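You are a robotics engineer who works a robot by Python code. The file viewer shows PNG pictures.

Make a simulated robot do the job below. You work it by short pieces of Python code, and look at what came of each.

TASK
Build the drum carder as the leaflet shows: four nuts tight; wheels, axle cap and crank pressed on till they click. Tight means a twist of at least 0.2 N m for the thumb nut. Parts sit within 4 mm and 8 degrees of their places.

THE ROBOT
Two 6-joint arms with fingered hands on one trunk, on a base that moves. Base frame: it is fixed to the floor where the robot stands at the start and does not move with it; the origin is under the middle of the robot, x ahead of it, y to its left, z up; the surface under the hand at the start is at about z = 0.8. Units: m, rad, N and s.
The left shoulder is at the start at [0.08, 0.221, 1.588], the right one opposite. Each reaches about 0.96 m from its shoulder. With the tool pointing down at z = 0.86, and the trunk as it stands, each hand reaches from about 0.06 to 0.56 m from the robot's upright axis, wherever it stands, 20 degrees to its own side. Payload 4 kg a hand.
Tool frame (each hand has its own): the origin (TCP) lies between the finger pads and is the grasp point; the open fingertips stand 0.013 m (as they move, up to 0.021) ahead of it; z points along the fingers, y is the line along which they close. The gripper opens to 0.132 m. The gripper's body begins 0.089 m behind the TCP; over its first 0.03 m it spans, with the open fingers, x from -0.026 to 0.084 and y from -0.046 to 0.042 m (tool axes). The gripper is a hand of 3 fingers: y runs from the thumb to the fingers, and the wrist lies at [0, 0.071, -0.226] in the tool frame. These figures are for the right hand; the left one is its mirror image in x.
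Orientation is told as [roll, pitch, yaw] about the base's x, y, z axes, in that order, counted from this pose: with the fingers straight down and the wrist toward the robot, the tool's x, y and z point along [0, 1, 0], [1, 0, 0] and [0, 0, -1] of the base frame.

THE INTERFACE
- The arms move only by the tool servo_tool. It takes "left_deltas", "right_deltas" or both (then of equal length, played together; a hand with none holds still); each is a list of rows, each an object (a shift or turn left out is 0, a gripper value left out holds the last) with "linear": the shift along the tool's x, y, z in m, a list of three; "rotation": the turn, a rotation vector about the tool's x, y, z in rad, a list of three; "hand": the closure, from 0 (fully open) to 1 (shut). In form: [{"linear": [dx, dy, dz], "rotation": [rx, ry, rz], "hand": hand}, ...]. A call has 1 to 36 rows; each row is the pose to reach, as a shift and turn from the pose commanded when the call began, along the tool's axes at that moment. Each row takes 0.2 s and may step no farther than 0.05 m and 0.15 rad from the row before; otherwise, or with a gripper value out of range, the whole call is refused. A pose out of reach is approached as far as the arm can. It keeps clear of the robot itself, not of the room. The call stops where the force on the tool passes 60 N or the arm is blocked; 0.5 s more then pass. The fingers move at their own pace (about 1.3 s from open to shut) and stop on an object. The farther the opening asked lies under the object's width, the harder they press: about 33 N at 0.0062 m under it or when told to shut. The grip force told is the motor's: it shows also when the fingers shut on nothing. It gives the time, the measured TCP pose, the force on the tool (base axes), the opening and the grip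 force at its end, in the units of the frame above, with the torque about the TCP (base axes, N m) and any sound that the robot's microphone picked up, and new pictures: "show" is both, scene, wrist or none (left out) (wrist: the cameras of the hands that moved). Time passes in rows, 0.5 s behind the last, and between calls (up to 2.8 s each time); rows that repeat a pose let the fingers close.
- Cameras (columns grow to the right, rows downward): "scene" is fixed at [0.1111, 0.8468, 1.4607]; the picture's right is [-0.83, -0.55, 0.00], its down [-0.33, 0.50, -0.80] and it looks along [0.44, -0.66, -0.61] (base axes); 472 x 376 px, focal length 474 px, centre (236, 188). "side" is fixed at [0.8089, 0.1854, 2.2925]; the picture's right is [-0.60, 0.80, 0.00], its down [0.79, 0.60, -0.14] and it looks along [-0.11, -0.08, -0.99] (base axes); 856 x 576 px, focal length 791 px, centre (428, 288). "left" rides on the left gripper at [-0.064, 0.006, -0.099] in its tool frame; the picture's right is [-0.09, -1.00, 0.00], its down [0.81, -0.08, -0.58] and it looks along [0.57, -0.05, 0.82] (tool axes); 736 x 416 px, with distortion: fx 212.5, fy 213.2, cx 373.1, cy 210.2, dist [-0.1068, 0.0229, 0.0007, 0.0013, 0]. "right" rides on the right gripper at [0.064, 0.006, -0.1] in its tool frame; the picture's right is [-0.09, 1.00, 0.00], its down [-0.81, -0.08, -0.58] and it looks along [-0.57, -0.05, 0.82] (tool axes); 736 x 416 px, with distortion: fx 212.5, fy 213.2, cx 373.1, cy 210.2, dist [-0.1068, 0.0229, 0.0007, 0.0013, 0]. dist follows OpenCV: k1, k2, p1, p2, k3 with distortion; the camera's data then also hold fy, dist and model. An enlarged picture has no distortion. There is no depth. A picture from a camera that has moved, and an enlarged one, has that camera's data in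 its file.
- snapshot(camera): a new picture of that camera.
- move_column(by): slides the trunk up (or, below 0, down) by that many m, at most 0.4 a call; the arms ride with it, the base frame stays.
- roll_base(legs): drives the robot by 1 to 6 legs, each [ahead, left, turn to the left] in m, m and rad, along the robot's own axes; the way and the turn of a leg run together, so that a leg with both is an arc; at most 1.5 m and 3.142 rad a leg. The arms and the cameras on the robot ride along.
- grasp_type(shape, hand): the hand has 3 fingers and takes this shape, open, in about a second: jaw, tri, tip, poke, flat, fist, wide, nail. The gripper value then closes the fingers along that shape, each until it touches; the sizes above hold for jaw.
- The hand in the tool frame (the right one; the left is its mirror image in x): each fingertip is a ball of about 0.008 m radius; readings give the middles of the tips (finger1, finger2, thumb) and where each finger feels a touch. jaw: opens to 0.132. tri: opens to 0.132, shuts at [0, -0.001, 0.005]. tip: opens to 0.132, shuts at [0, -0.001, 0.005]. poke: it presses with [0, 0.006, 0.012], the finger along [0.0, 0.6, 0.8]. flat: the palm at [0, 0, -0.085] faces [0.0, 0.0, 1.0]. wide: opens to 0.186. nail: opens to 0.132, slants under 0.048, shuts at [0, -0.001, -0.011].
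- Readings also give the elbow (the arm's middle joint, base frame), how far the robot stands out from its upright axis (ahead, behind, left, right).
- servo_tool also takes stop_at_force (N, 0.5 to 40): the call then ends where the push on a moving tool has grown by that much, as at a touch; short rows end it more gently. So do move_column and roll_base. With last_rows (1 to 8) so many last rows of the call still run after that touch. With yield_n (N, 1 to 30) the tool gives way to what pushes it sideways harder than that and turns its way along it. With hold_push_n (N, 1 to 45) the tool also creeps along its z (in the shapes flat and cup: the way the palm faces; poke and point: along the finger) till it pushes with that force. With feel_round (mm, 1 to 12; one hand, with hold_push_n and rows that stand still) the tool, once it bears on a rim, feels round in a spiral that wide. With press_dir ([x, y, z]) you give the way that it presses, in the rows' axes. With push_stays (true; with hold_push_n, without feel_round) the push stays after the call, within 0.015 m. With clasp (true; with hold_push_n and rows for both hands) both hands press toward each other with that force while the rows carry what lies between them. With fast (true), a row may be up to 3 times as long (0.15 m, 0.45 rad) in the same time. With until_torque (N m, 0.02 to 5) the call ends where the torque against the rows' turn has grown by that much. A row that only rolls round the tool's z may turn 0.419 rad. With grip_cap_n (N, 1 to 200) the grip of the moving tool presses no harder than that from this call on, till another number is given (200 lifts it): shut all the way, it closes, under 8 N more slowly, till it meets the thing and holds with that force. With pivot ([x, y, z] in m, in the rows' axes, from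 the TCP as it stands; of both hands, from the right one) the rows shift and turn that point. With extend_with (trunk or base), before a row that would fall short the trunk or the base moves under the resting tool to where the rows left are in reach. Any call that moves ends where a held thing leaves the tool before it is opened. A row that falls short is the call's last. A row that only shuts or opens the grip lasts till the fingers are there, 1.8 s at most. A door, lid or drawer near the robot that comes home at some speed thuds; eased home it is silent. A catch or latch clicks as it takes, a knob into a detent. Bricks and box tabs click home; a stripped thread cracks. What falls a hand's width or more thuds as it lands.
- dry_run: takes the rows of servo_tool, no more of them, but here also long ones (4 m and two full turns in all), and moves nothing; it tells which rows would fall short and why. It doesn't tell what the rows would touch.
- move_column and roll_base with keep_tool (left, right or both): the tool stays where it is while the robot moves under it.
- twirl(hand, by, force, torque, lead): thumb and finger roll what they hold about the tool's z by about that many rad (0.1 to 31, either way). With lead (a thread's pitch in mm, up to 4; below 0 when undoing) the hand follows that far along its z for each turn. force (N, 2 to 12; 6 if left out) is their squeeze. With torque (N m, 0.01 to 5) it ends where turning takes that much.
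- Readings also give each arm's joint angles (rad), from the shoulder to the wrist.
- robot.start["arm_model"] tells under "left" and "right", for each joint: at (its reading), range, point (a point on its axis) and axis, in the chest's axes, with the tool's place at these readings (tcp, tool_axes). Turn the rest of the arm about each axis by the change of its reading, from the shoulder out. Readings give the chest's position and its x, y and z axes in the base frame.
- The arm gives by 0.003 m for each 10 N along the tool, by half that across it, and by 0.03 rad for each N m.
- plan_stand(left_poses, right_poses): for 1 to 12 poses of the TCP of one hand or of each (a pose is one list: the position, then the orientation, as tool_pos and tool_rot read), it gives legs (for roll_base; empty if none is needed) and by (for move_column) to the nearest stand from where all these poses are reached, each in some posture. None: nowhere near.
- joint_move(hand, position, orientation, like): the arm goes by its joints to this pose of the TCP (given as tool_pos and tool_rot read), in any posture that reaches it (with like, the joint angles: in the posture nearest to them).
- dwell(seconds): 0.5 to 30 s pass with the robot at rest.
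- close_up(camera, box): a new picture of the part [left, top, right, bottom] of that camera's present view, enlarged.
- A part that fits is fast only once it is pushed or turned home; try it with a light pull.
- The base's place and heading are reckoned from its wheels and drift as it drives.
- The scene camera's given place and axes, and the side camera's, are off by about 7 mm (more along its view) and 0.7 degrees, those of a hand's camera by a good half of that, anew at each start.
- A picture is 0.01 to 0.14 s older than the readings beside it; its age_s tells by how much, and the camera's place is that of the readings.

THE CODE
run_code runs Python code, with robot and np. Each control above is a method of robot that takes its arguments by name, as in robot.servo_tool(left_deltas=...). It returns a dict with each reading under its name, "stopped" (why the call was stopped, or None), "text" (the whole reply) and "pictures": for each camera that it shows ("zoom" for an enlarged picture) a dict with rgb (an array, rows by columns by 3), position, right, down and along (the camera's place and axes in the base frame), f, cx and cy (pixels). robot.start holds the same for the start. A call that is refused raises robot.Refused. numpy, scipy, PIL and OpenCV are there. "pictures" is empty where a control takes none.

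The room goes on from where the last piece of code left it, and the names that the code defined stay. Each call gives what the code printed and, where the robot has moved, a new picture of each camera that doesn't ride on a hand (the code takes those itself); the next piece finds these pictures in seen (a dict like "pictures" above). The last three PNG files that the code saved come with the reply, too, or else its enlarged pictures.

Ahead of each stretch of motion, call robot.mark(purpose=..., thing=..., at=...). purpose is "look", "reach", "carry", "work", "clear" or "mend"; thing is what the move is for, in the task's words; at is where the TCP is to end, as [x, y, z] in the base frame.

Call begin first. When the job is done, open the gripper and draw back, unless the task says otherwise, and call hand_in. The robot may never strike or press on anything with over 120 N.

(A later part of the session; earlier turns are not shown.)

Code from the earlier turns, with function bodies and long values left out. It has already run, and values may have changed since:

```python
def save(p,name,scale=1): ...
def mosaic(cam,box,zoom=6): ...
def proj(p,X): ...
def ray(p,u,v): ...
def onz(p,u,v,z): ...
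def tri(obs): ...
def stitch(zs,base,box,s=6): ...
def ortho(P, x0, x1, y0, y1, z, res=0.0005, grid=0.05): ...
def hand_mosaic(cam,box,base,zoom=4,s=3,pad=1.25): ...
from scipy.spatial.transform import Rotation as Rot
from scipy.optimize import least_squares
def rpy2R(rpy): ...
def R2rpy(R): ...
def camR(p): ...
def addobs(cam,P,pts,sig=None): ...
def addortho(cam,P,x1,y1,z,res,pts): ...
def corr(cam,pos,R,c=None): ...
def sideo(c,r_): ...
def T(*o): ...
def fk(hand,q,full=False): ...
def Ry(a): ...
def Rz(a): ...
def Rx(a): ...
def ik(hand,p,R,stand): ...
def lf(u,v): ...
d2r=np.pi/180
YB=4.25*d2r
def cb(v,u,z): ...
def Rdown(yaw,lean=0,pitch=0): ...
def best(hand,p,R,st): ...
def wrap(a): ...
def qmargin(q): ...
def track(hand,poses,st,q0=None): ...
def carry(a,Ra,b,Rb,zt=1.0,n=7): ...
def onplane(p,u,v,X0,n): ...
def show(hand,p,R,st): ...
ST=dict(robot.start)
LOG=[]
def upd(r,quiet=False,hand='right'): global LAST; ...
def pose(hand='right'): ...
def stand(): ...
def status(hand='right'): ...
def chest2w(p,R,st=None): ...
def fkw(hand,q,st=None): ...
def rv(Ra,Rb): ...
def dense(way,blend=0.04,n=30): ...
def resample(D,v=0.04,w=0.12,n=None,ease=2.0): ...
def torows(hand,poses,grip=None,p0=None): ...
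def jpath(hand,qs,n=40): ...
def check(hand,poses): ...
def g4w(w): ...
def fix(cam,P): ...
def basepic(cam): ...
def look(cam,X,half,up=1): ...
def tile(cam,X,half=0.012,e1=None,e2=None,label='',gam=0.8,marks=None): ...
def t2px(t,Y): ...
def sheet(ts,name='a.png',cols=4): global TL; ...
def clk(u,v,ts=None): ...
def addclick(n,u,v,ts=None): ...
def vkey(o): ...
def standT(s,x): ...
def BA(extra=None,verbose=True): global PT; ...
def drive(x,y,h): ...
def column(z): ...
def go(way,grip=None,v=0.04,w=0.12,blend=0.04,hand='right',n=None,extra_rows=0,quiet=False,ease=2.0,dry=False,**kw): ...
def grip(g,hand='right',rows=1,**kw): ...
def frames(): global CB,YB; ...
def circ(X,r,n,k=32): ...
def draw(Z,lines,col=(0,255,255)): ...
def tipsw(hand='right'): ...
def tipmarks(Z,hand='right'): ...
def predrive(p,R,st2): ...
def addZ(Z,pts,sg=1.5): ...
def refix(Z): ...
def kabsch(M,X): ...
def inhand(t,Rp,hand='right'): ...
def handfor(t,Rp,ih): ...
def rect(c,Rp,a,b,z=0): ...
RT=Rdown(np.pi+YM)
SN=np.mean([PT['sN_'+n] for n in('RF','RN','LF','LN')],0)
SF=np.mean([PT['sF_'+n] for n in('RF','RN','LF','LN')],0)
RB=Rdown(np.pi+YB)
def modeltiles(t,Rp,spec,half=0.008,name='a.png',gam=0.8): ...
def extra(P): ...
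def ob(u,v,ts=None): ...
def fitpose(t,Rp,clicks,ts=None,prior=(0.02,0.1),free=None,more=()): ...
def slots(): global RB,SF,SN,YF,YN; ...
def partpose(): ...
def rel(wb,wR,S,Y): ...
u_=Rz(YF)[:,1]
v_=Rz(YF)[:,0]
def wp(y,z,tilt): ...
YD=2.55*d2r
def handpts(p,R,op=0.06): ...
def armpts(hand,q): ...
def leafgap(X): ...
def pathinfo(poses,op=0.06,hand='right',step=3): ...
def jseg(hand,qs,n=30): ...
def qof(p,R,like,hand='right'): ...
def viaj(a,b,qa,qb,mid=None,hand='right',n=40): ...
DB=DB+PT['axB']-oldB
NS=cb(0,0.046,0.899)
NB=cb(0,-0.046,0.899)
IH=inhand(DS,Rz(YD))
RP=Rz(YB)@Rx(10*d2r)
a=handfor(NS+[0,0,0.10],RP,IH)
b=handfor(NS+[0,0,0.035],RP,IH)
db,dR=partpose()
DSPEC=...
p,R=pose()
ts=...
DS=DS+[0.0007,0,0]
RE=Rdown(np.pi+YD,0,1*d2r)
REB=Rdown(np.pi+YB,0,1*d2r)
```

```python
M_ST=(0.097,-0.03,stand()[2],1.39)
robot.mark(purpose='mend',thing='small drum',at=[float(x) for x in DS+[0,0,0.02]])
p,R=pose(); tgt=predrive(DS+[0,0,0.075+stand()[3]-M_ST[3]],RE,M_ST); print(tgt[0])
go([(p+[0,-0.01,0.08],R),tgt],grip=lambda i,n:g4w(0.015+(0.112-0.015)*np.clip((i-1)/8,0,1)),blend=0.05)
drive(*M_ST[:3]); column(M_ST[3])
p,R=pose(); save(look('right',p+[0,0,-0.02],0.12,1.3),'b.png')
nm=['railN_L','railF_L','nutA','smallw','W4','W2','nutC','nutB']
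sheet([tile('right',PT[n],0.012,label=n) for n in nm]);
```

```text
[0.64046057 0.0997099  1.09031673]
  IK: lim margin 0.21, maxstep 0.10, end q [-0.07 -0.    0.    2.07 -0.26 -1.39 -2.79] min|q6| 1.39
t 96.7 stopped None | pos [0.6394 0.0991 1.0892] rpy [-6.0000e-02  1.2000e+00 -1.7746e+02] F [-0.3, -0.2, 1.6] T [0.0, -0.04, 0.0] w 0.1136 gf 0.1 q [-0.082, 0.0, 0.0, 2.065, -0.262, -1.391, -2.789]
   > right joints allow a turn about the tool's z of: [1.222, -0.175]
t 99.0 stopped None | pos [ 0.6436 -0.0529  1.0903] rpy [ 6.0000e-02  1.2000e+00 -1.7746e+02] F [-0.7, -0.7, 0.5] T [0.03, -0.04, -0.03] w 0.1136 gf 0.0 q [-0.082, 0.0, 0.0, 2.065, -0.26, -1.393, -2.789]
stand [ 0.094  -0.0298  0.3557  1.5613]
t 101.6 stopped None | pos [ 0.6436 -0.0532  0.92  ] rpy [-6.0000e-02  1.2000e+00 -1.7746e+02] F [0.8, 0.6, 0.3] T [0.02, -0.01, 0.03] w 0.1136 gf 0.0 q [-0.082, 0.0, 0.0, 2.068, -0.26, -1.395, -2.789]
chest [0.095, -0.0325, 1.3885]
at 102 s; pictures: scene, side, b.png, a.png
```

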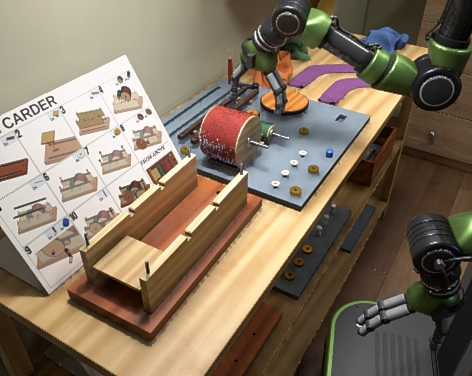

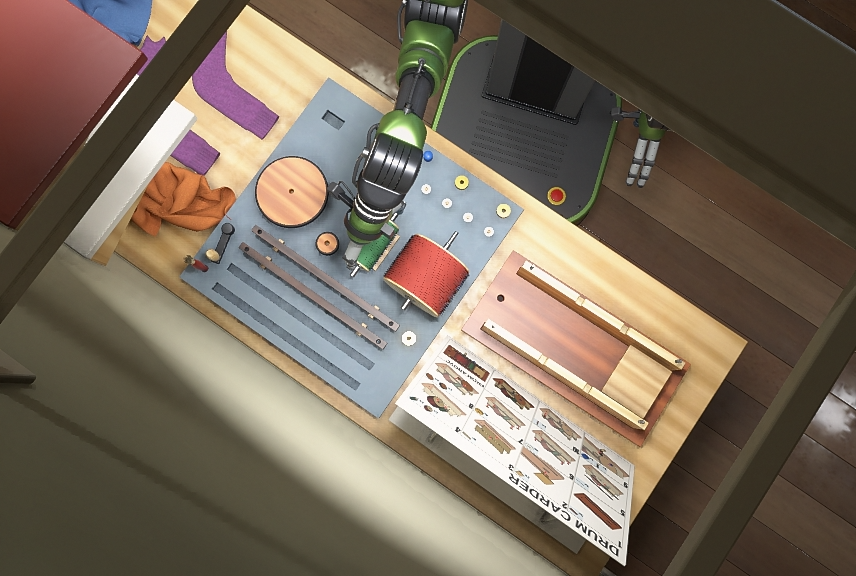

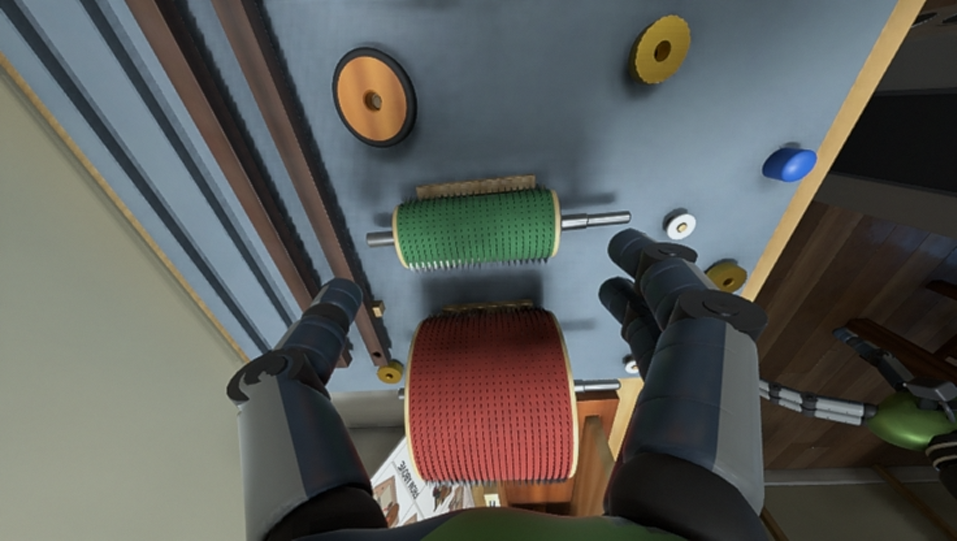

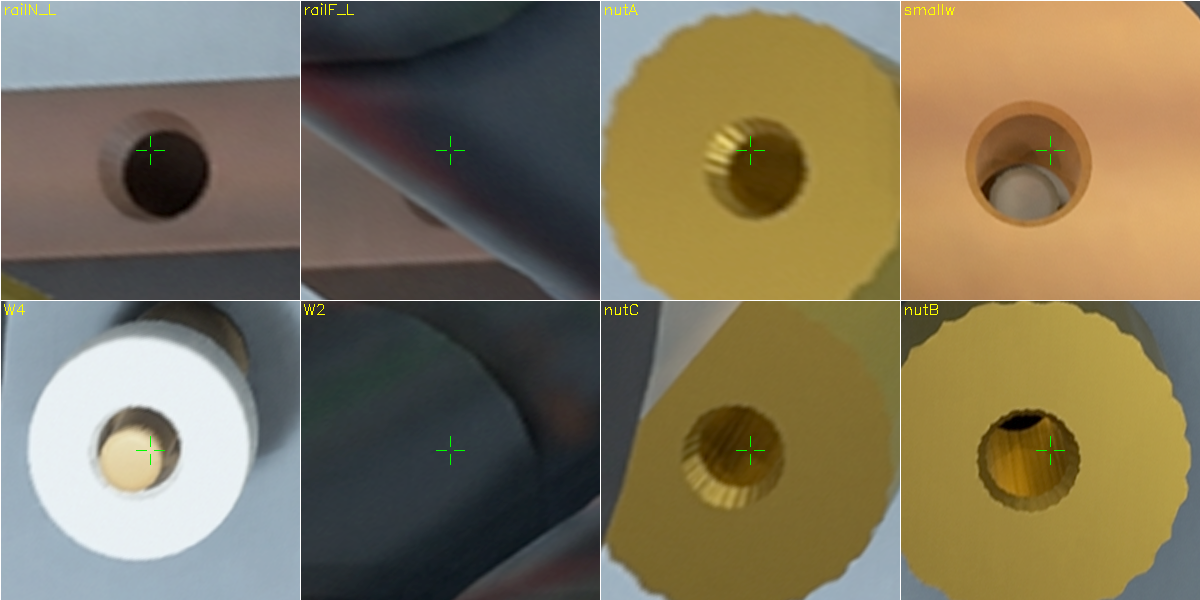

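```python
for n,u,v in[('railN_L',154,166),('nutA',755,168),('smallw',1028,163),('W4',132,457),('nutC',733,457),('nutB',1029,460)]: addclick(n,u,v)
oldS,oldB=PT['axS'].copy(),PT['axB'].copy()
BA(extra); DS=DS+PT['axS']-oldS; DB=DB+PT['axB']-oldB; status()
TCP_S=DS+[0,0,0.0212]
go([(TCP_S+[0,0,0.022],RE),(TCP_S,RE)],v=0.014,blend=0.006)
p,R=pose(); print(R.T@(DS-p),[np.round((t-DS)*1e3,1) for t in tipsw()])
Z=look('right',p,0.065,1.5); save(draw(Z,[circ(DS+Rz(YD)@[s*0.05,0,0],0.022,Rz(YD)[:,0]) for s in(1,-1)]+tipmarks(Z)),'b.png')
```

```text
scene [ 1.9  1.3  1.1 -4.7  1.9 -4.3] +- [2.7 1.4 1.7 1.1 2.  1.7]
side [ 2.9  2.7  1.9 -4.8  0.4 -8.4] +- [2.9 2.4 1.6 1.6 1.9 2.2]
left [ 0.2 -2.8 -5.1 -3.7 -1.2  7.4] +- [1.3 1.2 0.9 2.3 3.  2.8]
right [-1.8  2.7 -5.   0.6 -1.5  2.6] +- [0.6 0.7 0.7 1.2 1.6 2. ]
views [[-0.0, 0.0, -0.0, -0.1, -0.0, 0.1], [-0.0, 0.2, -0.3, -0.8, -0.3, -0.2], [0.1, 0.2, -0.3, 0.0, 0.2, 1.2], [0.0, -0.4, 0.7, 1.4, -0.5, -0.4]]
stand 5 [ 1.   1.3 13.8] +- [0.9 1.4 2. ]
rms 0.55 worst [('scene', 'studNL', np.float64(1.7)), ('scene', 'sN_RF', np.float64(1.7)), ('right', 'hub', np.float64(1.4)), ('side', 'sF_LN', np.float64(1.3))]
shift base [ 0. -0. -0.] mat [ 0.1 -0.1  0.1]
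t 101.6 stopped None | pos [ 0.6444 -0.0548  0.92  ] rpy [-6.000e-02  1.200e+00 -1.774e+02] F [0.8, 0.6, 0.3] T [0.02, -0.01, 0.03] w 0.1136 gf 0.0 q [-0.082, 0.0, 0.0, 2.068, -0.26, -1.395, -2.789]
  IK: lim margin 0.21, maxstep 0.03, end q [-0.08 -0.04  0.    1.94 -0.27 -1.24 -2.75] min|q6| 1.24
t 103.5 stopped None | pos [ 0.6475 -0.0566  0.8651] rpy [ 1.1000e-01  9.2000e-01 -1.7751e+02] F [0.4, -0.3, 0.5] T [0.01, -0.02, -0.01] w 0.1136 gf 0.1 q [-0.079, -0.038, 0.0, 1.943, -0.269, -1.239, -2.752]
   > right joints allow a turn about the tool's z of: [1.396, -0.175]
[-0.0012735   0.00067966  0.01998222] [array([-63.1, -16.1,  13. ]), array([-62.3,   8.8,  13.1]), array([65.5,  1.5, 16.8])]
at 103 s; pictures: scene, side, b.png
```

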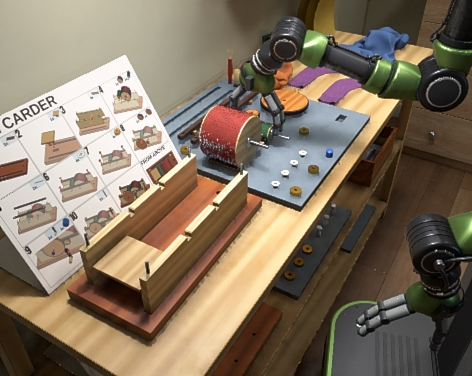

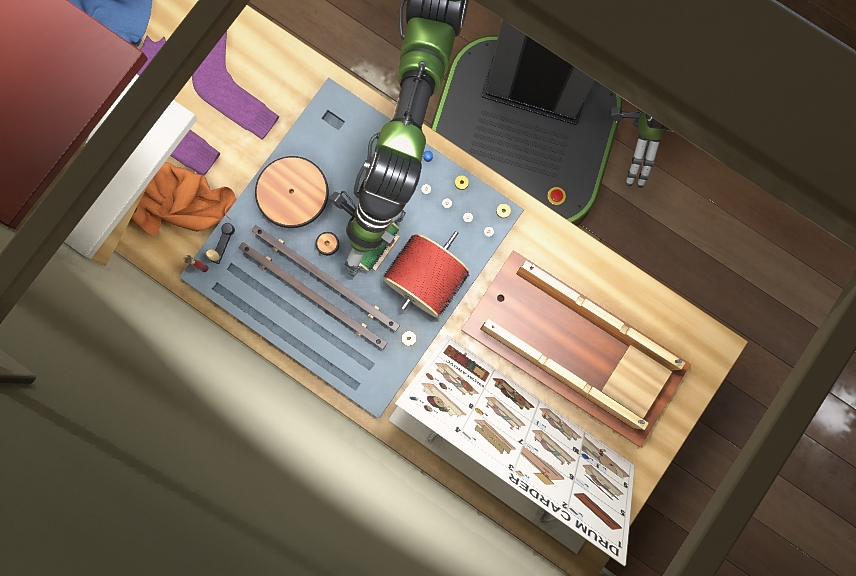

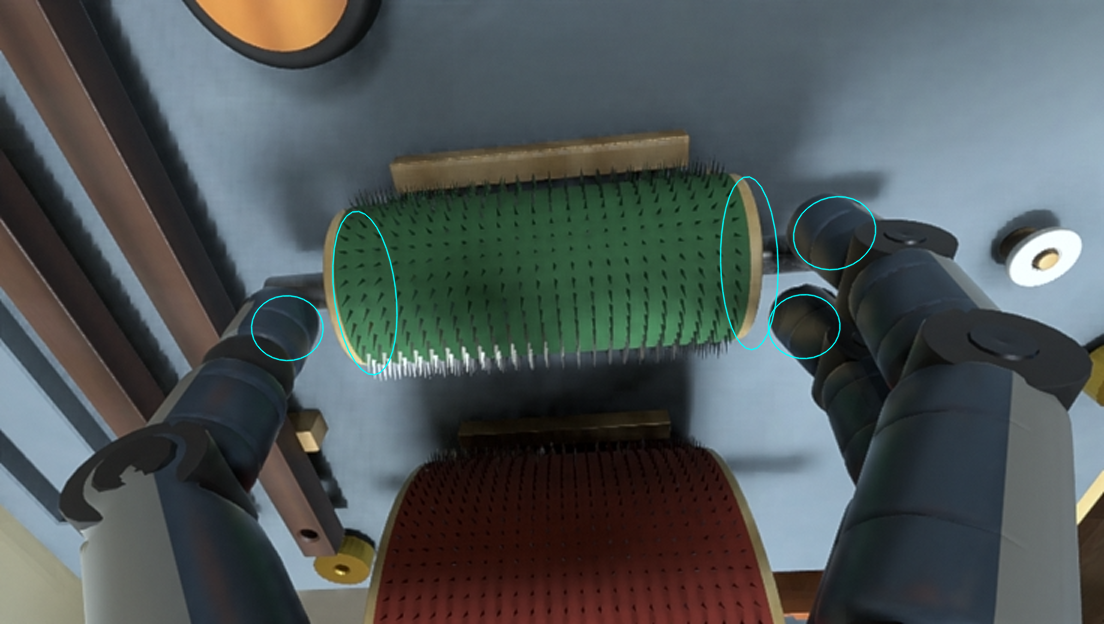

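```python
p,R=pose(); q=p+[0.001,0.0006,0.002]
upd(robot.servo_tool(right_deltas=torows('right',[(q,R),(q,R),(q,R)],[g4w(0.1136),g4w(0.1136),1.0]),grip_cap_n=30))
if ST['right_gripper_force']<25: grip(1.0)
print([np.round((t-DS)*1e3,1) for t in tipsw()])
assert 0.09<ST['right_grip_width']<0.108
p,R=pose()
robot.mark(purpose='carry',thing='small drum',at=[float(x) for x in NS+[0,0,0.021]])
go([(p+[0,0,0.02],R)],n=4,extra_rows=2); print(ST['right_mean force'],ST['right_fingertips'])
p,R=pose(); db=p+[0,0,-0.021]; dR=Rz(YD)
DSPEC=[('scene',(-0.097,0,0)),('side',(0.0737,0,0)),('right',(0.0737,0,0)),('right',(-0.097,0,0))]
save(look('right',p,0.065,1.5),'b.png')
modeltiles(db,dR,DSPEC,0.012);
```

```text
t 105.3 stopped None | pos [ 0.6491 -0.0557  0.8659] rpy [ 1.1000e-01  9.2000e-01 -1.7751e+02] F [-0.3, -0.5, -0.5] T [-0.03, 0.05, 0.0] w 0.0943 gf 30.2 q [-0.079, -0.033, 0.0, 1.943, -0.267, -1.246, -2.754]
   > right_touch: [[0.0122, 0.0528, 0.0056], [-0.0121, 0.0524, 0.0063], [0.0003, -0.0482, 0.0042]]
   > right joints allow a turn about the tool's z of: [1.396, -0.175]
[array([-54.2, -14.8,  14.1]), array([-55.2,   9.6,  14.2]), array([56.6,  1.5, 17.5])]
t 106.6 stopped None | pos [ 0.6482 -0.0543  0.8848] rpy [ 1.1000e-01  9.2000e-01 -1.7751e+02] F [-0.2, -0.1, -1.3] T [-0.01, -0.02, 0.0] w 0.0936 gf 30.0 q [-0.079, -0.019, 0.0, 1.988, -0.264, -1.302, -2.768]
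   > right_touch: [[0.0123, 0.0521, 0.0055], [-0.0124, 0.0526, 0.0057], [0.0001, -0.0476, 0.0037]]
   > right joints allow a turn about the tool's z of: [1.222, -0.175]
[-0.18, -0.36, -1.26] [[0.012, 0.0569, 0.0058], [-0.0124, 0.0568, 0.0057], [0.0006, -0.0546, 0.0042]]
at 107 s; pictures: scene, side, b.png, a.png
```

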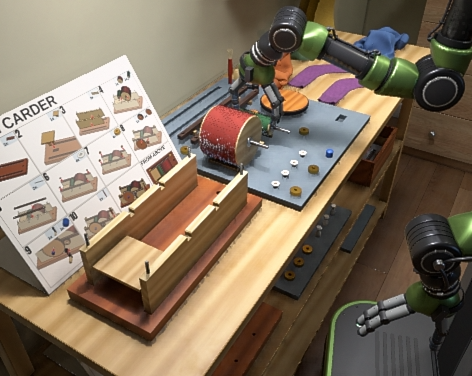

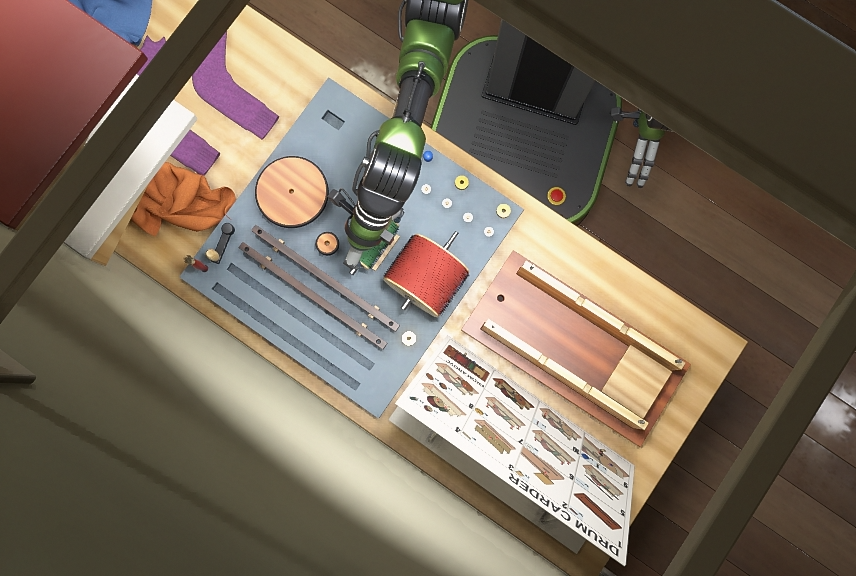

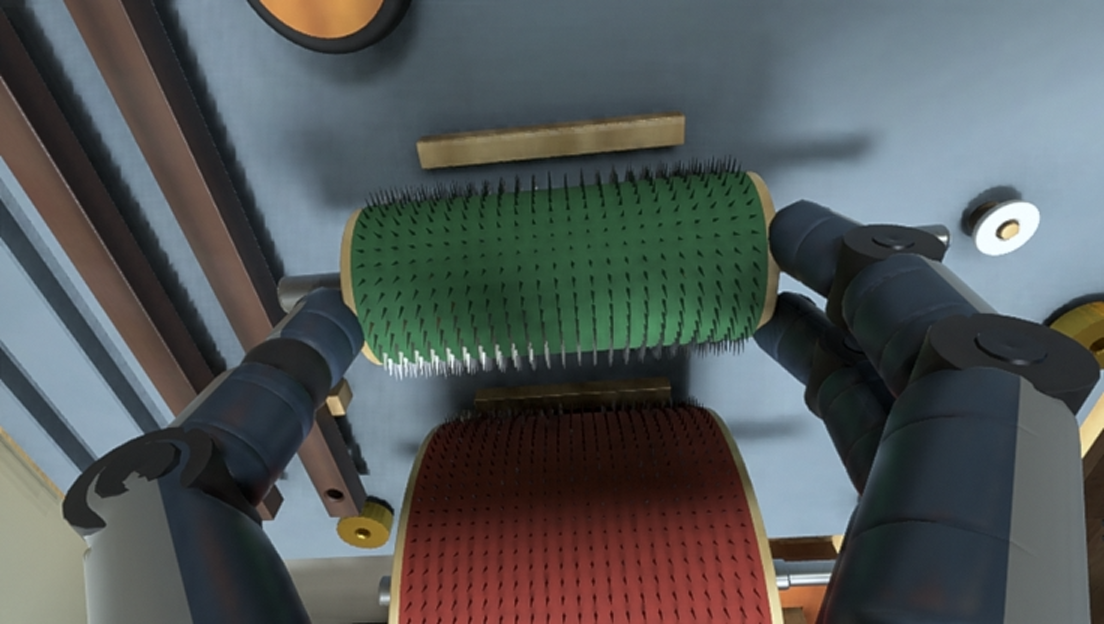

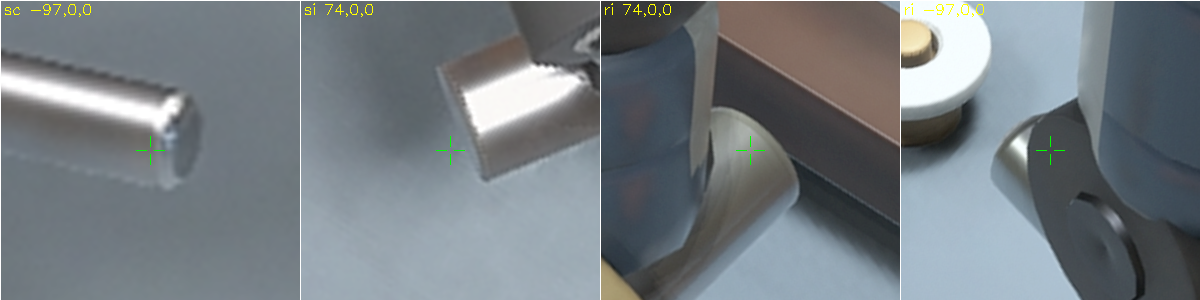

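```python
p,R=pose(); IH=(np.array([-0.0003,0.0023,0.0203]),R.T@Rz(YD))
frames(); NS=cb(0,0.046,0.899); NB=cb(0,-0.046,0.899)
a=handfor(NS+[0,0,0.09],Rz(YB),IH); b=handfor(NS+[0,0,0.022],Rz(YB),IH)
go([(p+[-0.005,0,0.135],R),([0.60,0.17,1.02],a[1]),a,b],blend=[0.04,0.08,0.035],v=0.035,ease=3)
db,dR=partpose(); print(Rz(YB).T@(db-NS))
DSPEC=[('scene',(-0.097,0,0)),('side',(-0.097,0,0)),('scene',(0.0737,0,0)),('side',(0.0737,0,0)),('right',(0.0737,0,0)),('scene',(-0.0705,0,0))]
ts=[]
for cam,m in DSPEC:
    x=tile(cam,db+dR@np.array(m),0.012,e1='v',label=cam+str(m[0])); x['m']=np.array(m,float); ts.append(x)
ts+=[tile('right',cb(s*0.0618,0.046,0.905),0.012,label='notch') for s in(1,-1)]
sheet(ts); save(look('scene',NS+[0,0,0.01],0.075,2),'b.png')
```

```text
base [0.5717 0.3548 0.8246] 4.159017632830535
  IK: lim margin 0.16, maxstep 0.19, end q [-0.82  0.87  0.    0.77 -0.65 -1.34 -1.98] min|q6| 1.32
t 112.2 stopped None | pos [0.5715 0.4    0.9436] rpy [ 1.1000e-01  7.4000e-01 -1.7597e+02] F [-0.5, -1.0, -1.6] T [-0.01, 0.0, -0.01] w 0.0932 gf 30.1 q [-0.82, 0.859, 0.0, 0.813, -0.642, -1.353, -1.995]
   > right_touch: [[0.0128, 0.0521, 0.0065], [-0.0119, 0.0515, 0.0055], [-0.0005, -0.0474, 0.0046]]
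   > right joints allow a turn about the tool's z of: [0.349, -0.873]
[ 0.00111868 -0.00062281  0.02427126]
at 112 s; pictures: scene, side, a.png, b.png
```

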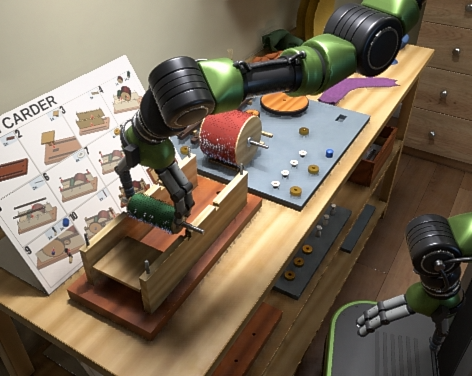

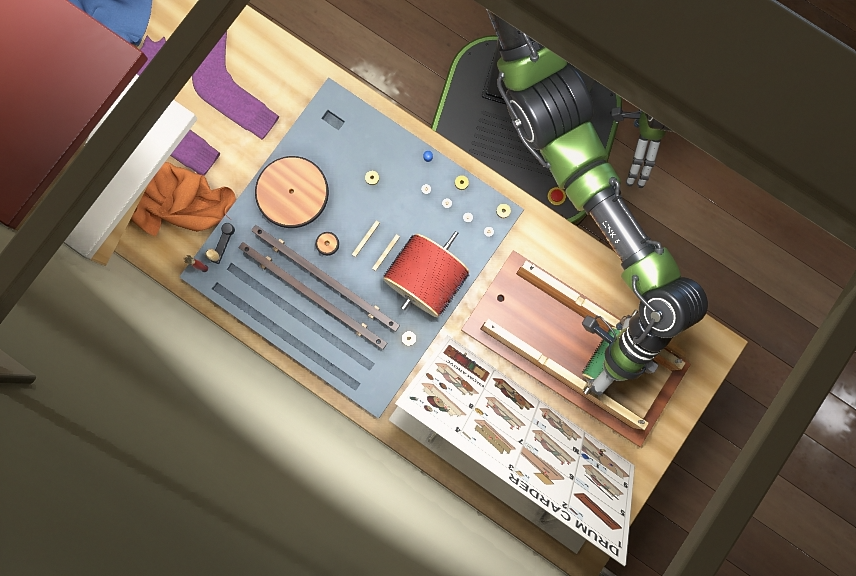

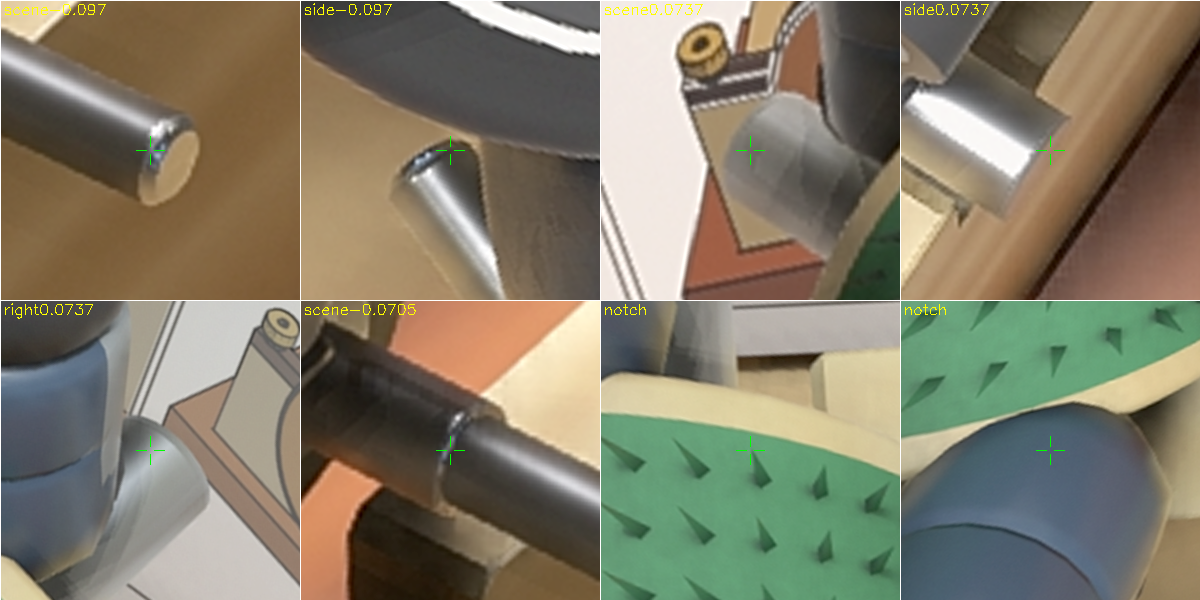

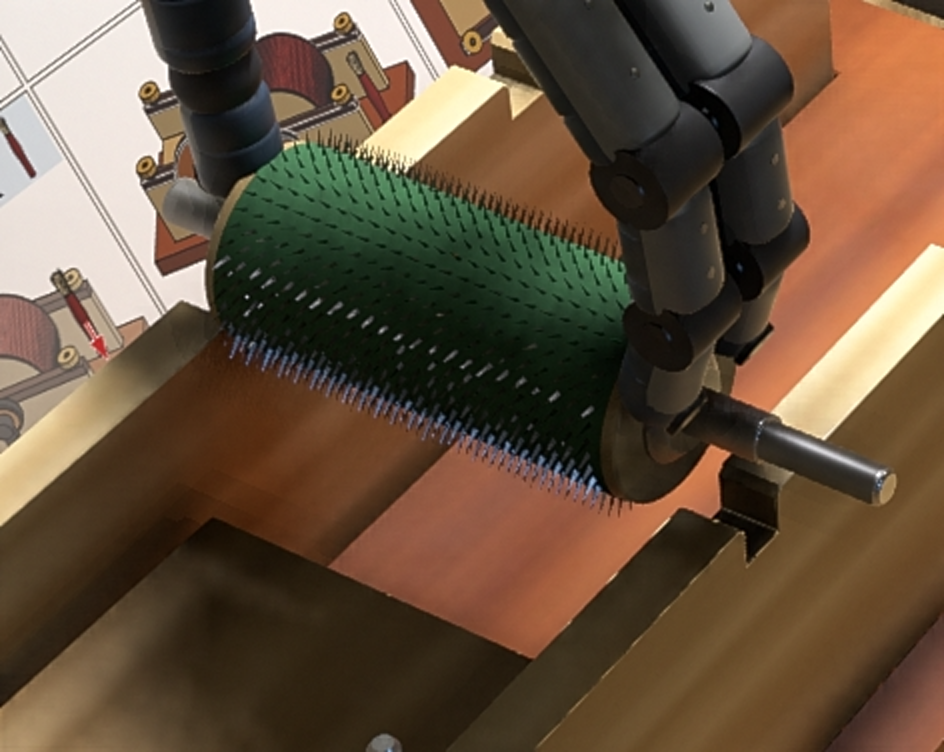

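```python
db,dR=fitpose(db,dR,[(174,168),(434,168),(1038,167),(766,464),(762,142)],prior=(0.01,[0.001,0.1,0.1]))
print(Rz(YB).T@(db-NS))
IH=inhand(db,dR)
ts=[tile('scene',cb(-0.0688,u,0.899),0.012,e1=-u_,e2=np.array([0,0,-1.]),label='near notch',gam=0.6) for u in(0.046,-0.046)]+[tile('scene',cb(0.0551,-0.046,0.899),0.012,e1=-u_,e2=np.array([0,0,-1.]),label='far notch',gam=0.6)]+[tile('side',cb(0.0619,-0.046,0.905),0.012,e1=-u_,e2=-v_,label='far')]
sheet(ts);
```

```text
Traceback (most recent call last):
  File "code68", line 2, in <module>
    db,dR=fitpose(db,dR,[(174,168),(434,168),(1038,167),(766,464),(762,142)],prior=(0.01,[0.001,0.1,0.1]))
          ~~~~~~~^^^^^^^^^^^^^^^^^^^^^^^^^^^^^^^^^^^^^^^^^^^^^^^^^^^^^^^^^^^^^^^^^^^^^^^^^^^^^^^^^^^^^^^^^
  File "code39", line 11, in fitpose
    tl,Y=clk(c[0],c[1],ts); Z,u,v=ob(c[0],c[1],ts); O.append((Z['position'],ray(Z,u,v),np.array(c[2]) if len(c)>2 else tl['m']))
                                                                                                                       ~~^^^^^
KeyError: 'm'
at 112 s; pictures: none, as the robot has not moved
```

```python
db,dR=fitpose(db,dR,[(174,168),(434,168),(1038,167),(166,464),(762,142)],prior=(0.01,[0.001,0.1,0.1]))
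print(Rz(YB).T@(db-NS))
IH=inhand(db,dR)
ts=[tile('scene',cb(-0.0688,u,0.899),0.012,e1=-u_,e2=np.array([0,0,-1.]),label='near notch',gam=0.6) for u in(0.046,-0.046)]+[tile('scene',cb(0.0551,-0.046,0.899),0.012,e1=-u_,e2=np.array([0,0,-1.]),label='far notch',gam=0.6)]+[tile('side',cb(0.0619,-0.046,0.905),0.012,e1=-u_,e2=-v_,label='far')]
sheet(ts);
```

```text
fit d(mm) [-0.1 -1.7 -1.4] rot(deg) [-0.07 -0.83 -0.02] res mm [0.7 0.4 0.2 0.2 0.4] free 0.0
[ 0.0008657  -0.00231497  0.02290754]
at 112 s; pictures: a.png
```

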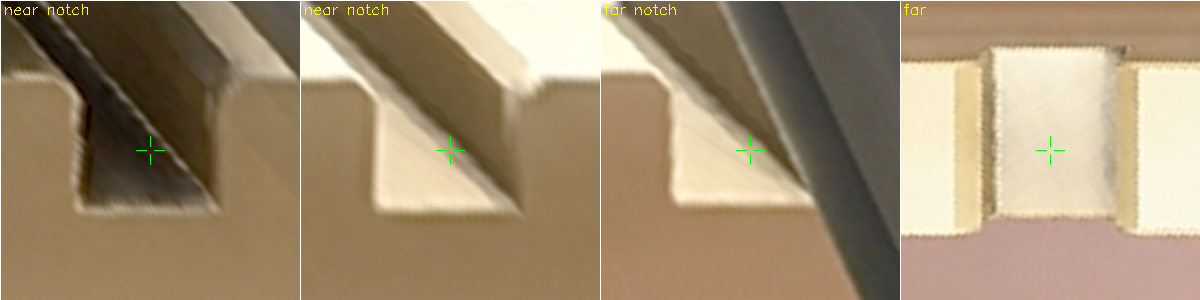

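```python
NS=cb(0,0.046,0.8993); NB=cb(0,-0.046,0.8993)
poses=[handfor(NS+[0,0,z],Rz(YB),IH) for z in(0.018,0.013,0.009,0.006,0.003,0.0,-0.002)]
upd(robot.servo_tool(right_deltas=torows('right',poses),stop_at_force=5))
db,dR=partpose(); print(Rz(YB).T@(db-NS))
modeltiles(NS,Rz(YB),[('scene',(-0.097,0,0)),('side',(-0.097,0,0)),('scene',(0.0737,0,0)),('side',(0.0737,0,0))],0.012);
```

```text
t 114.2 stopped None | pos [0.5722 0.4028 0.9203] rpy [  -0.23    0.29 -176.08] F [0.3, 0.4, 3.3] T [0.0, -0.1, -0.01] w 0.0931 gf 29.6 q [-0.819, 0.88, 0.0, 0.707, -0.644, -1.286, -1.944]
   > right_touch: [[0.0121, 0.0519, 0.0058], [-0.0115, 0.0515, 0.0068], [-0.0002, -0.0478, 0.0035]]
   > right joints allow a turn about the tool's z of: [0.175, -0.873]
[ 0.00155326  0.00057437 -0.00068169]
at 114 s; pictures: scene, side, a.png
```

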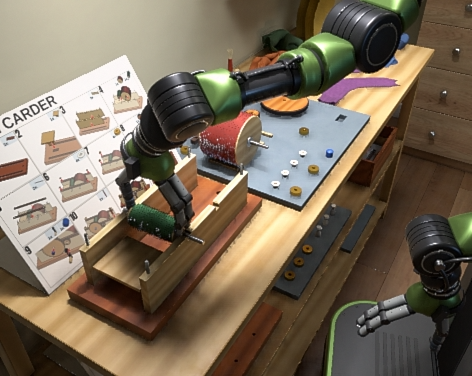

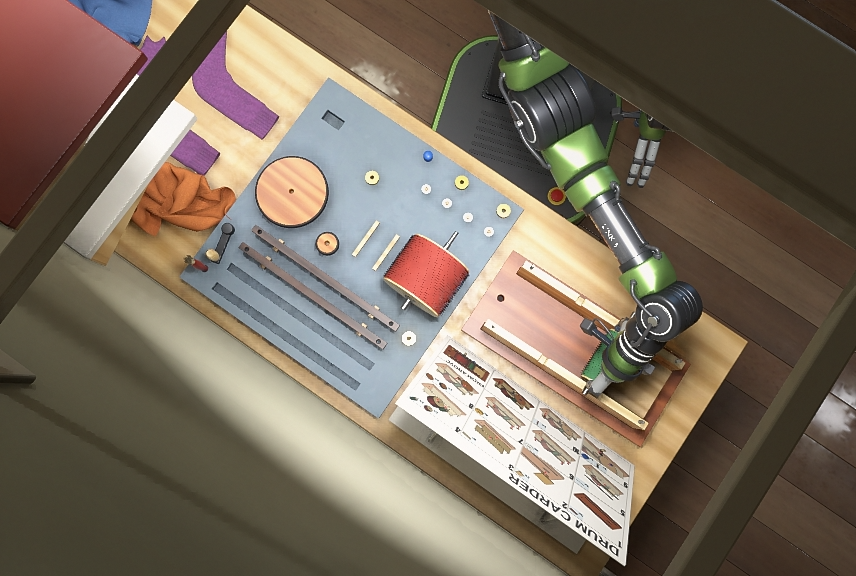

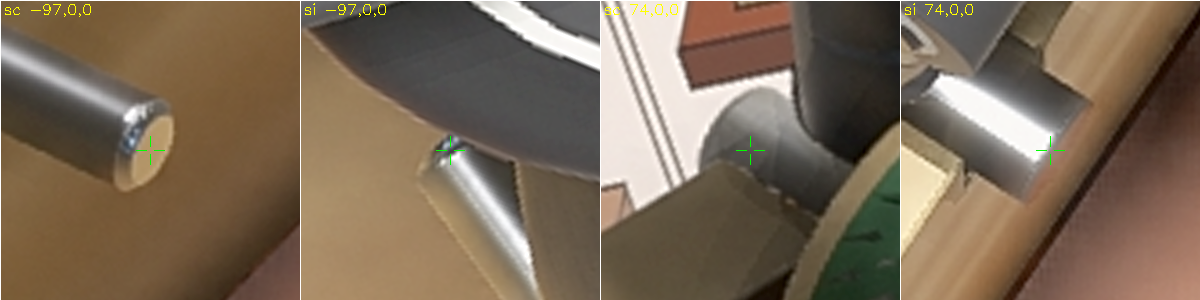

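```python
robot.mark(purpose='clear',thing='small drum',at=[0.572,0.40,0.98])
p,R=pose()
upd(robot.servo_tool(right_deltas=torows('right',[(p+[0,0,0.002],R)]*2,g4w(0.115))),True)
TCP_B=DB+[0,0,0.043]; RD=Rdown(np.pi+YD)
robot.mark(purpose='reach',thing='big drum',at=[float(x) for x in TCP_B])
go([(p+[0,0,0.07],R),([0.61,0.19,1.01],RD),(TCP_B+[0,0,0.085],RD),(TCP_B+[0,0,0.04],RD)],grip=g4w(0.115),blend=[0.035,0.08,0.03],ease=3)
go([(TCP_B,RD)],v=0.018)
p,R=pose(); print(R.T@(DB-p))
grip(1.0,grip_cap_n=200)
modeltiles(NS,Rz(YB),[('scene',(-0.097,0,0)),('side',(-0.097,0,0)),('scene',(0.0737,0,0)),('side',(0.0737,0,0))],0.012);
```

```text
IK: lim margin 0.31, maxstep 0.22, end q [-0.33  0.21  0.    1.96 -0.4  -1.58 -2.62] min|q6| 1.29
t 119.3 stopped None | pos [0.6398 0.0596 0.9669] rpy [-1.1000e-01 -6.0000e-02 -1.7723e+02] F [0.2, -0.3, 0.2] T [-0.02, 0.06, -0.02] w 0.1148 gf 0.0 q [-0.332, 0.206, 0.0, 1.967, -0.393, -1.578, -2.627]
   > right joints allow a turn about the tool's z of: [0.873, -0.349]
t 120.7 stopped None | pos [0.6407 0.0582 0.9261] rpy [ 0.000e+00 -1.100e-01 -1.778e+02] F [-0.2, 0.7, 0.4] T [-0.02, 0.01, -0.03] w 0.1148 gf 0.1 q [-0.33, 0.164, 0.0, 1.894, -0.398, -1.475, -2.576]
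   > right joints allow a turn about the tool's z of: [1.047, -0.349]
[-0.00110939 -0.00036346  0.0426784 ]
t 122.3 stopped None | pos [0.6433 0.0595 0.9254] rpy [-6.000e-02 -2.300e-01 -1.778e+02] F [2.3, 0.1, -0.4] T [0.02, 0.08, 0.0] w 0.0943 gf 32.8 q [-0.33, 0.164, 0.0, 1.892, -0.396, -1.477, -2.576]
   > right_touch: [[0.0108, 0.0506, 0.0052], [-0.0118, 0.0512, 0.0058], [-0.0005, -0.049, 0.004]]
   > right joints allow a turn about the tool's z of: [1.047, -0.349]
   tips [[0.012, 0.0549, 0.0053], [-0.0121, 0.0557, 0.0058], [0.0006, -0.0551, 0.0037]]
at 122 s; pictures: scene, side, a.png
```

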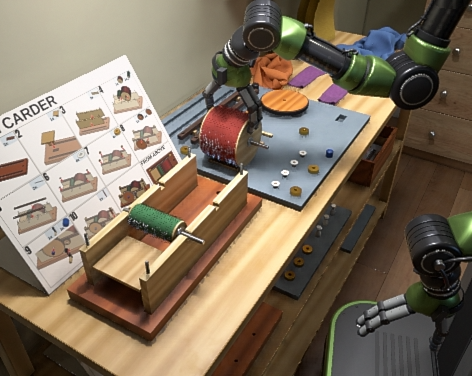

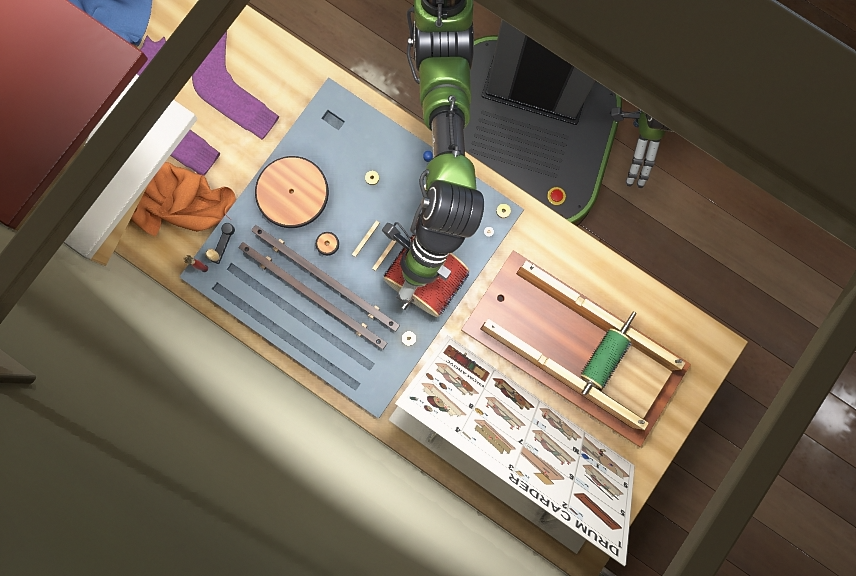

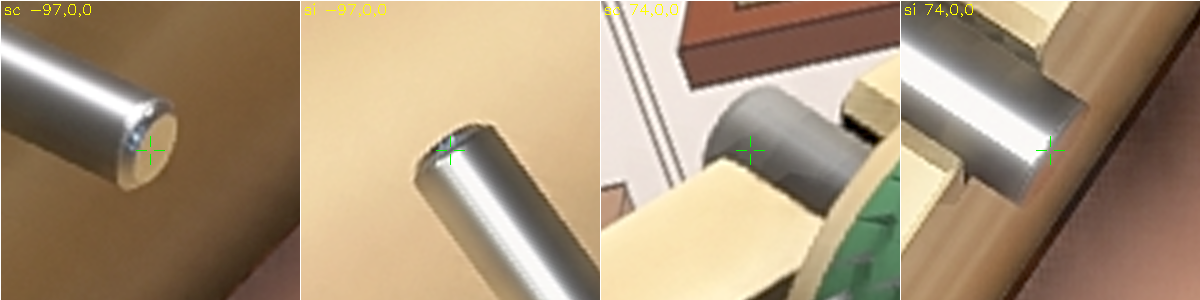

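```python
p,R=pose(); IH=(np.array([-0.0003,0.0009,0.0423]),R.T@Rz(YD))
robot.mark(purpose='carry',thing='big drum',at=[float(x) for x in NB+[0,0,0.043]])
a=handfor(NB+[0,0,0.112],Rz(YB),IH); b=handfor(NB+[0,0,0.065],Rz(YB),IH)
go([(p+[0,0,0.04],R),(p+[-0.02,0.03,0.13],R),a,b],blend=[0.02,0.04,0.025],v=0.03,ease=3)
db,dR=partpose(); print(Rz(YB).T@(db-NB))
DSPEC=[('scene',(-0.097,0,0)),('side',(-0.097,0,0)),('side',(0.0737,0,0)),('scene',(-0.0705,0,0))]
modeltiles(db,dR,DSPEC,0.012);
```

```text
IK: lim margin 0.19, maxstep 0.10, end q [-0.75  0.64  0.    1.4  -0.58 -1.63 -2.26] min|q6| 1.49
t 126.7 stopped None | pos [0.5735 0.3086 1.0054] rpy [   0.29    0.23 -176.37] F [-1.1, 0.6, -4.9] T [0.02, 0.01, -0.03] w 0.0938 gf 32.5 q [-0.756, 0.63, 0.0, 1.415, -0.597, -1.635, -2.262]
   > right_touch: [[0.012, 0.0507, 0.005], [-0.0122, 0.0511, 0.006], [-0.0001, -0.0492, 0.0046]]
   > right joints allow a turn about the tool's z of: [0.698, -0.698]
[-2.24673252e-03 -7.47158442e-05  6.37957672e-02]
at 127 s; pictures: scene, side, a.png
```

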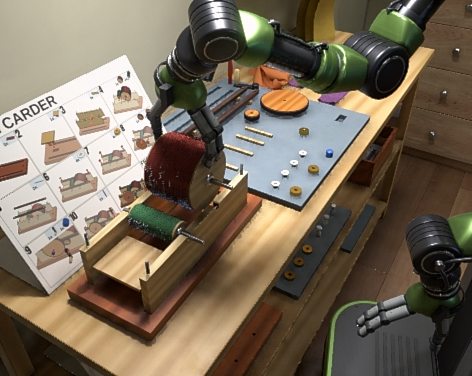

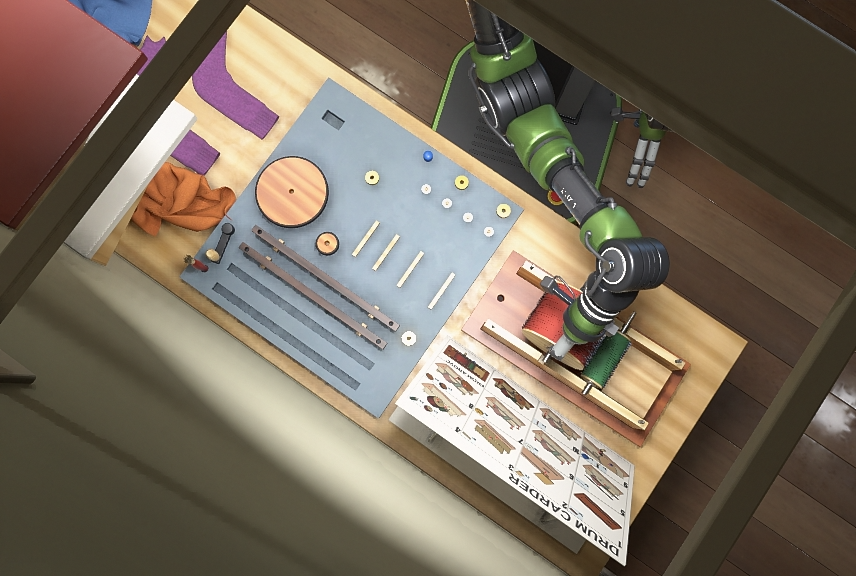

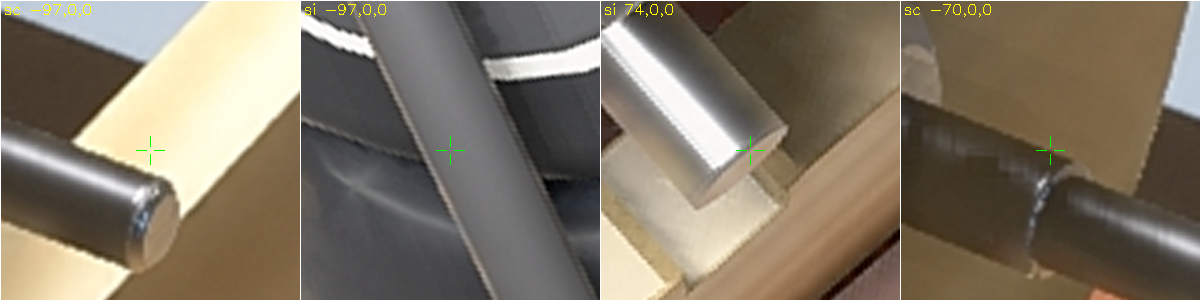

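```python
T1=TL; more=[]
for (u,v) in[(158,227),(742,168),(1067,224)]:
    t_,Y=clk(u,v); Z,uu,vv=ob(u,v); more.append((Z['position'],ray(Z,uu,vv),t_['m']))
d0=db+[0,0,-0.004]
modeltiles(d0,dR,[('right',(-0.097,0,0)),('right',(0.0737,0,0)),('right',(-0.0705,0,0)),('scene',(0.0737,0,0))],0.015,name='a.png');
Z=look('scene',db,0.075,2); save(draw(Z,[circ(d0+dR@[s*0.05,0,0],0.06,dR[:,0],64) for s in(1,-1)]),'b.png')
Z=look('right',db,0.15,1.3); save(draw(Z,[circ(d0+dR@[s*0.05,0,0],0.06,dR[:,0],64) for s in(1,-1)]),'c.png')
```

```text
at 127 s; pictures: a.png, b.png, c.png
```

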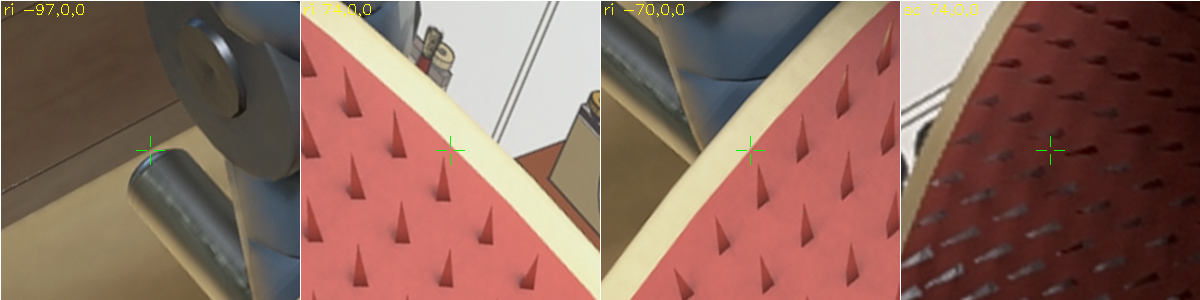

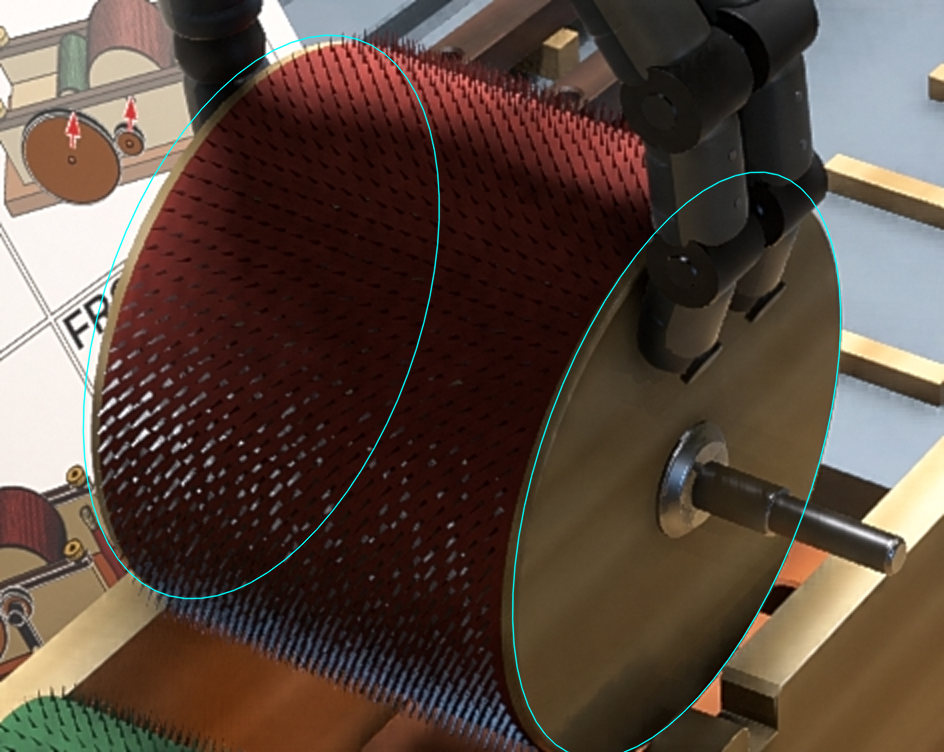

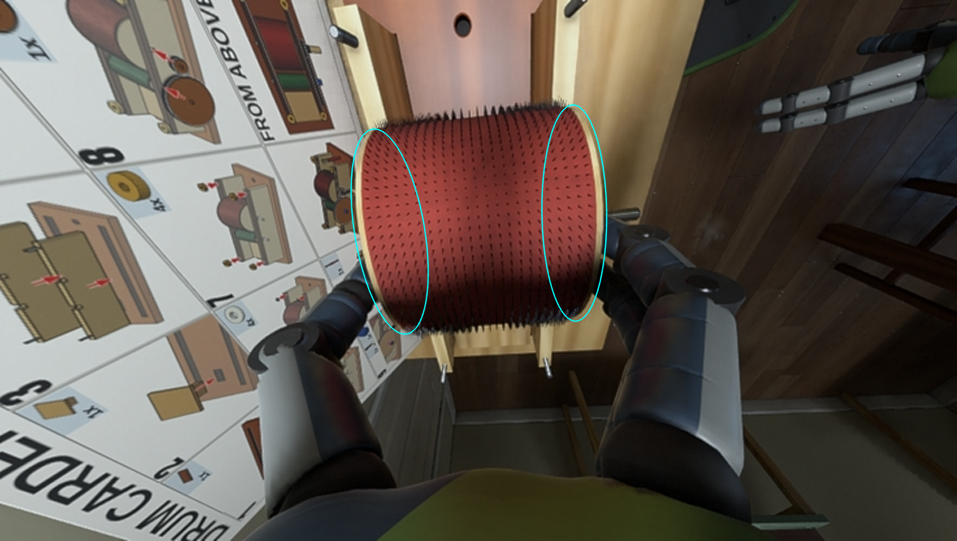

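```python
Zs=look('scene',db,0.075,2)
Z,uu,vv=ob(157,176); O=more+[(Z['position'],ray(Z,uu,vv),np.array([-0.097,0,0]))]
rims=[(0.05,(92,430)),(0.05,(119,290)),(0.05,(200,119)),(0.05,(300,47)),(-0.05,(506,610)),(-0.05,(545,410)),(-0.05,(839,320))]
def res(x):
    t=d0+x[:3]; Rr=Rot.from_rotvec([0,x[3],x[4]]).as_matrix()@dR; o=[]
    for c,d,m in O: o+=list(np.cross(t+Rr@m-c,d)/0.0003)
    for s,(u,v) in rims:
        c=t+Rr@[s,0,0]; o.append((np.linalg.norm(onplane(Zs,u,v,c,Rr[:,0])-c)-0.06-x[5])/0.0006)
    return np.array(o+[x[5]/0.0005])
s=least_squares(res,np.zeros(6),x_scale=1e-3); print(np.round(s.x*1e3,1),np.round(res(s.x),1))
db=d0+s.x[:3]; dR=Rot.from_rotvec([0,s.x[3],s.x[4]]).as_matrix()@dR
print(Rz(YB).T@(db-NB),Rot.from_matrix(Rz(YB).T@dR).as_euler('xyz',degrees=True))
IH=inhand(db,dR)
go([handfor(NB+[0,0,0.04],Rz(YB),IH),handfor(NB+[0,0,0.017],Rz(YB),IH)],v=0.014,blend=0.005)
db,dR=partpose(); print(Rz(YB).T@(db-NB))
modeltiles(db,dR,[('scene',(-0.097,0,0)),('side',(-0.097,0,0)),('side',(0.0737,0,0)),('right',(-0.097,0,0))],0.012);
```

```text
[ 0.1 -0.6 -3.9  8.3 -7.5  0.5] [ 0.3  2.2 -2.2  1.7  1.5 -0.1 -1.4  2.5 -3.8 -0.1 -2.9 -1.  -3.7 -4.6
  2.5  2.6  2.3  5.5 -3.1  1.1]
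[-0.00214089 -0.00064294  0.05585415] [-0.31524546  0.01919754 -0.60265114]
t 128.8 stopped None | pos [0.5749 0.3082 0.9666] rpy [  -0.29    0.34 -175.34] F [0.2, 0.2, -4.9] T [0.03, 0.01, -0.01] w 0.0938 gf 33.0 q [-0.75, 0.588, 0.0, 1.37, -0.585, -1.545, -2.224]
   > right_touch: [[0.0116, 0.0513, 0.0045], [-0.0116, 0.0521, 0.0055], [0.0004, -0.0489, 0.0042]]
   > right joints allow a turn about the tool's z of: [0.873, -0.698]
[-0.00066799 -0.00073217  0.01705073]
at 129 s; pictures: scene, side, a.png
```

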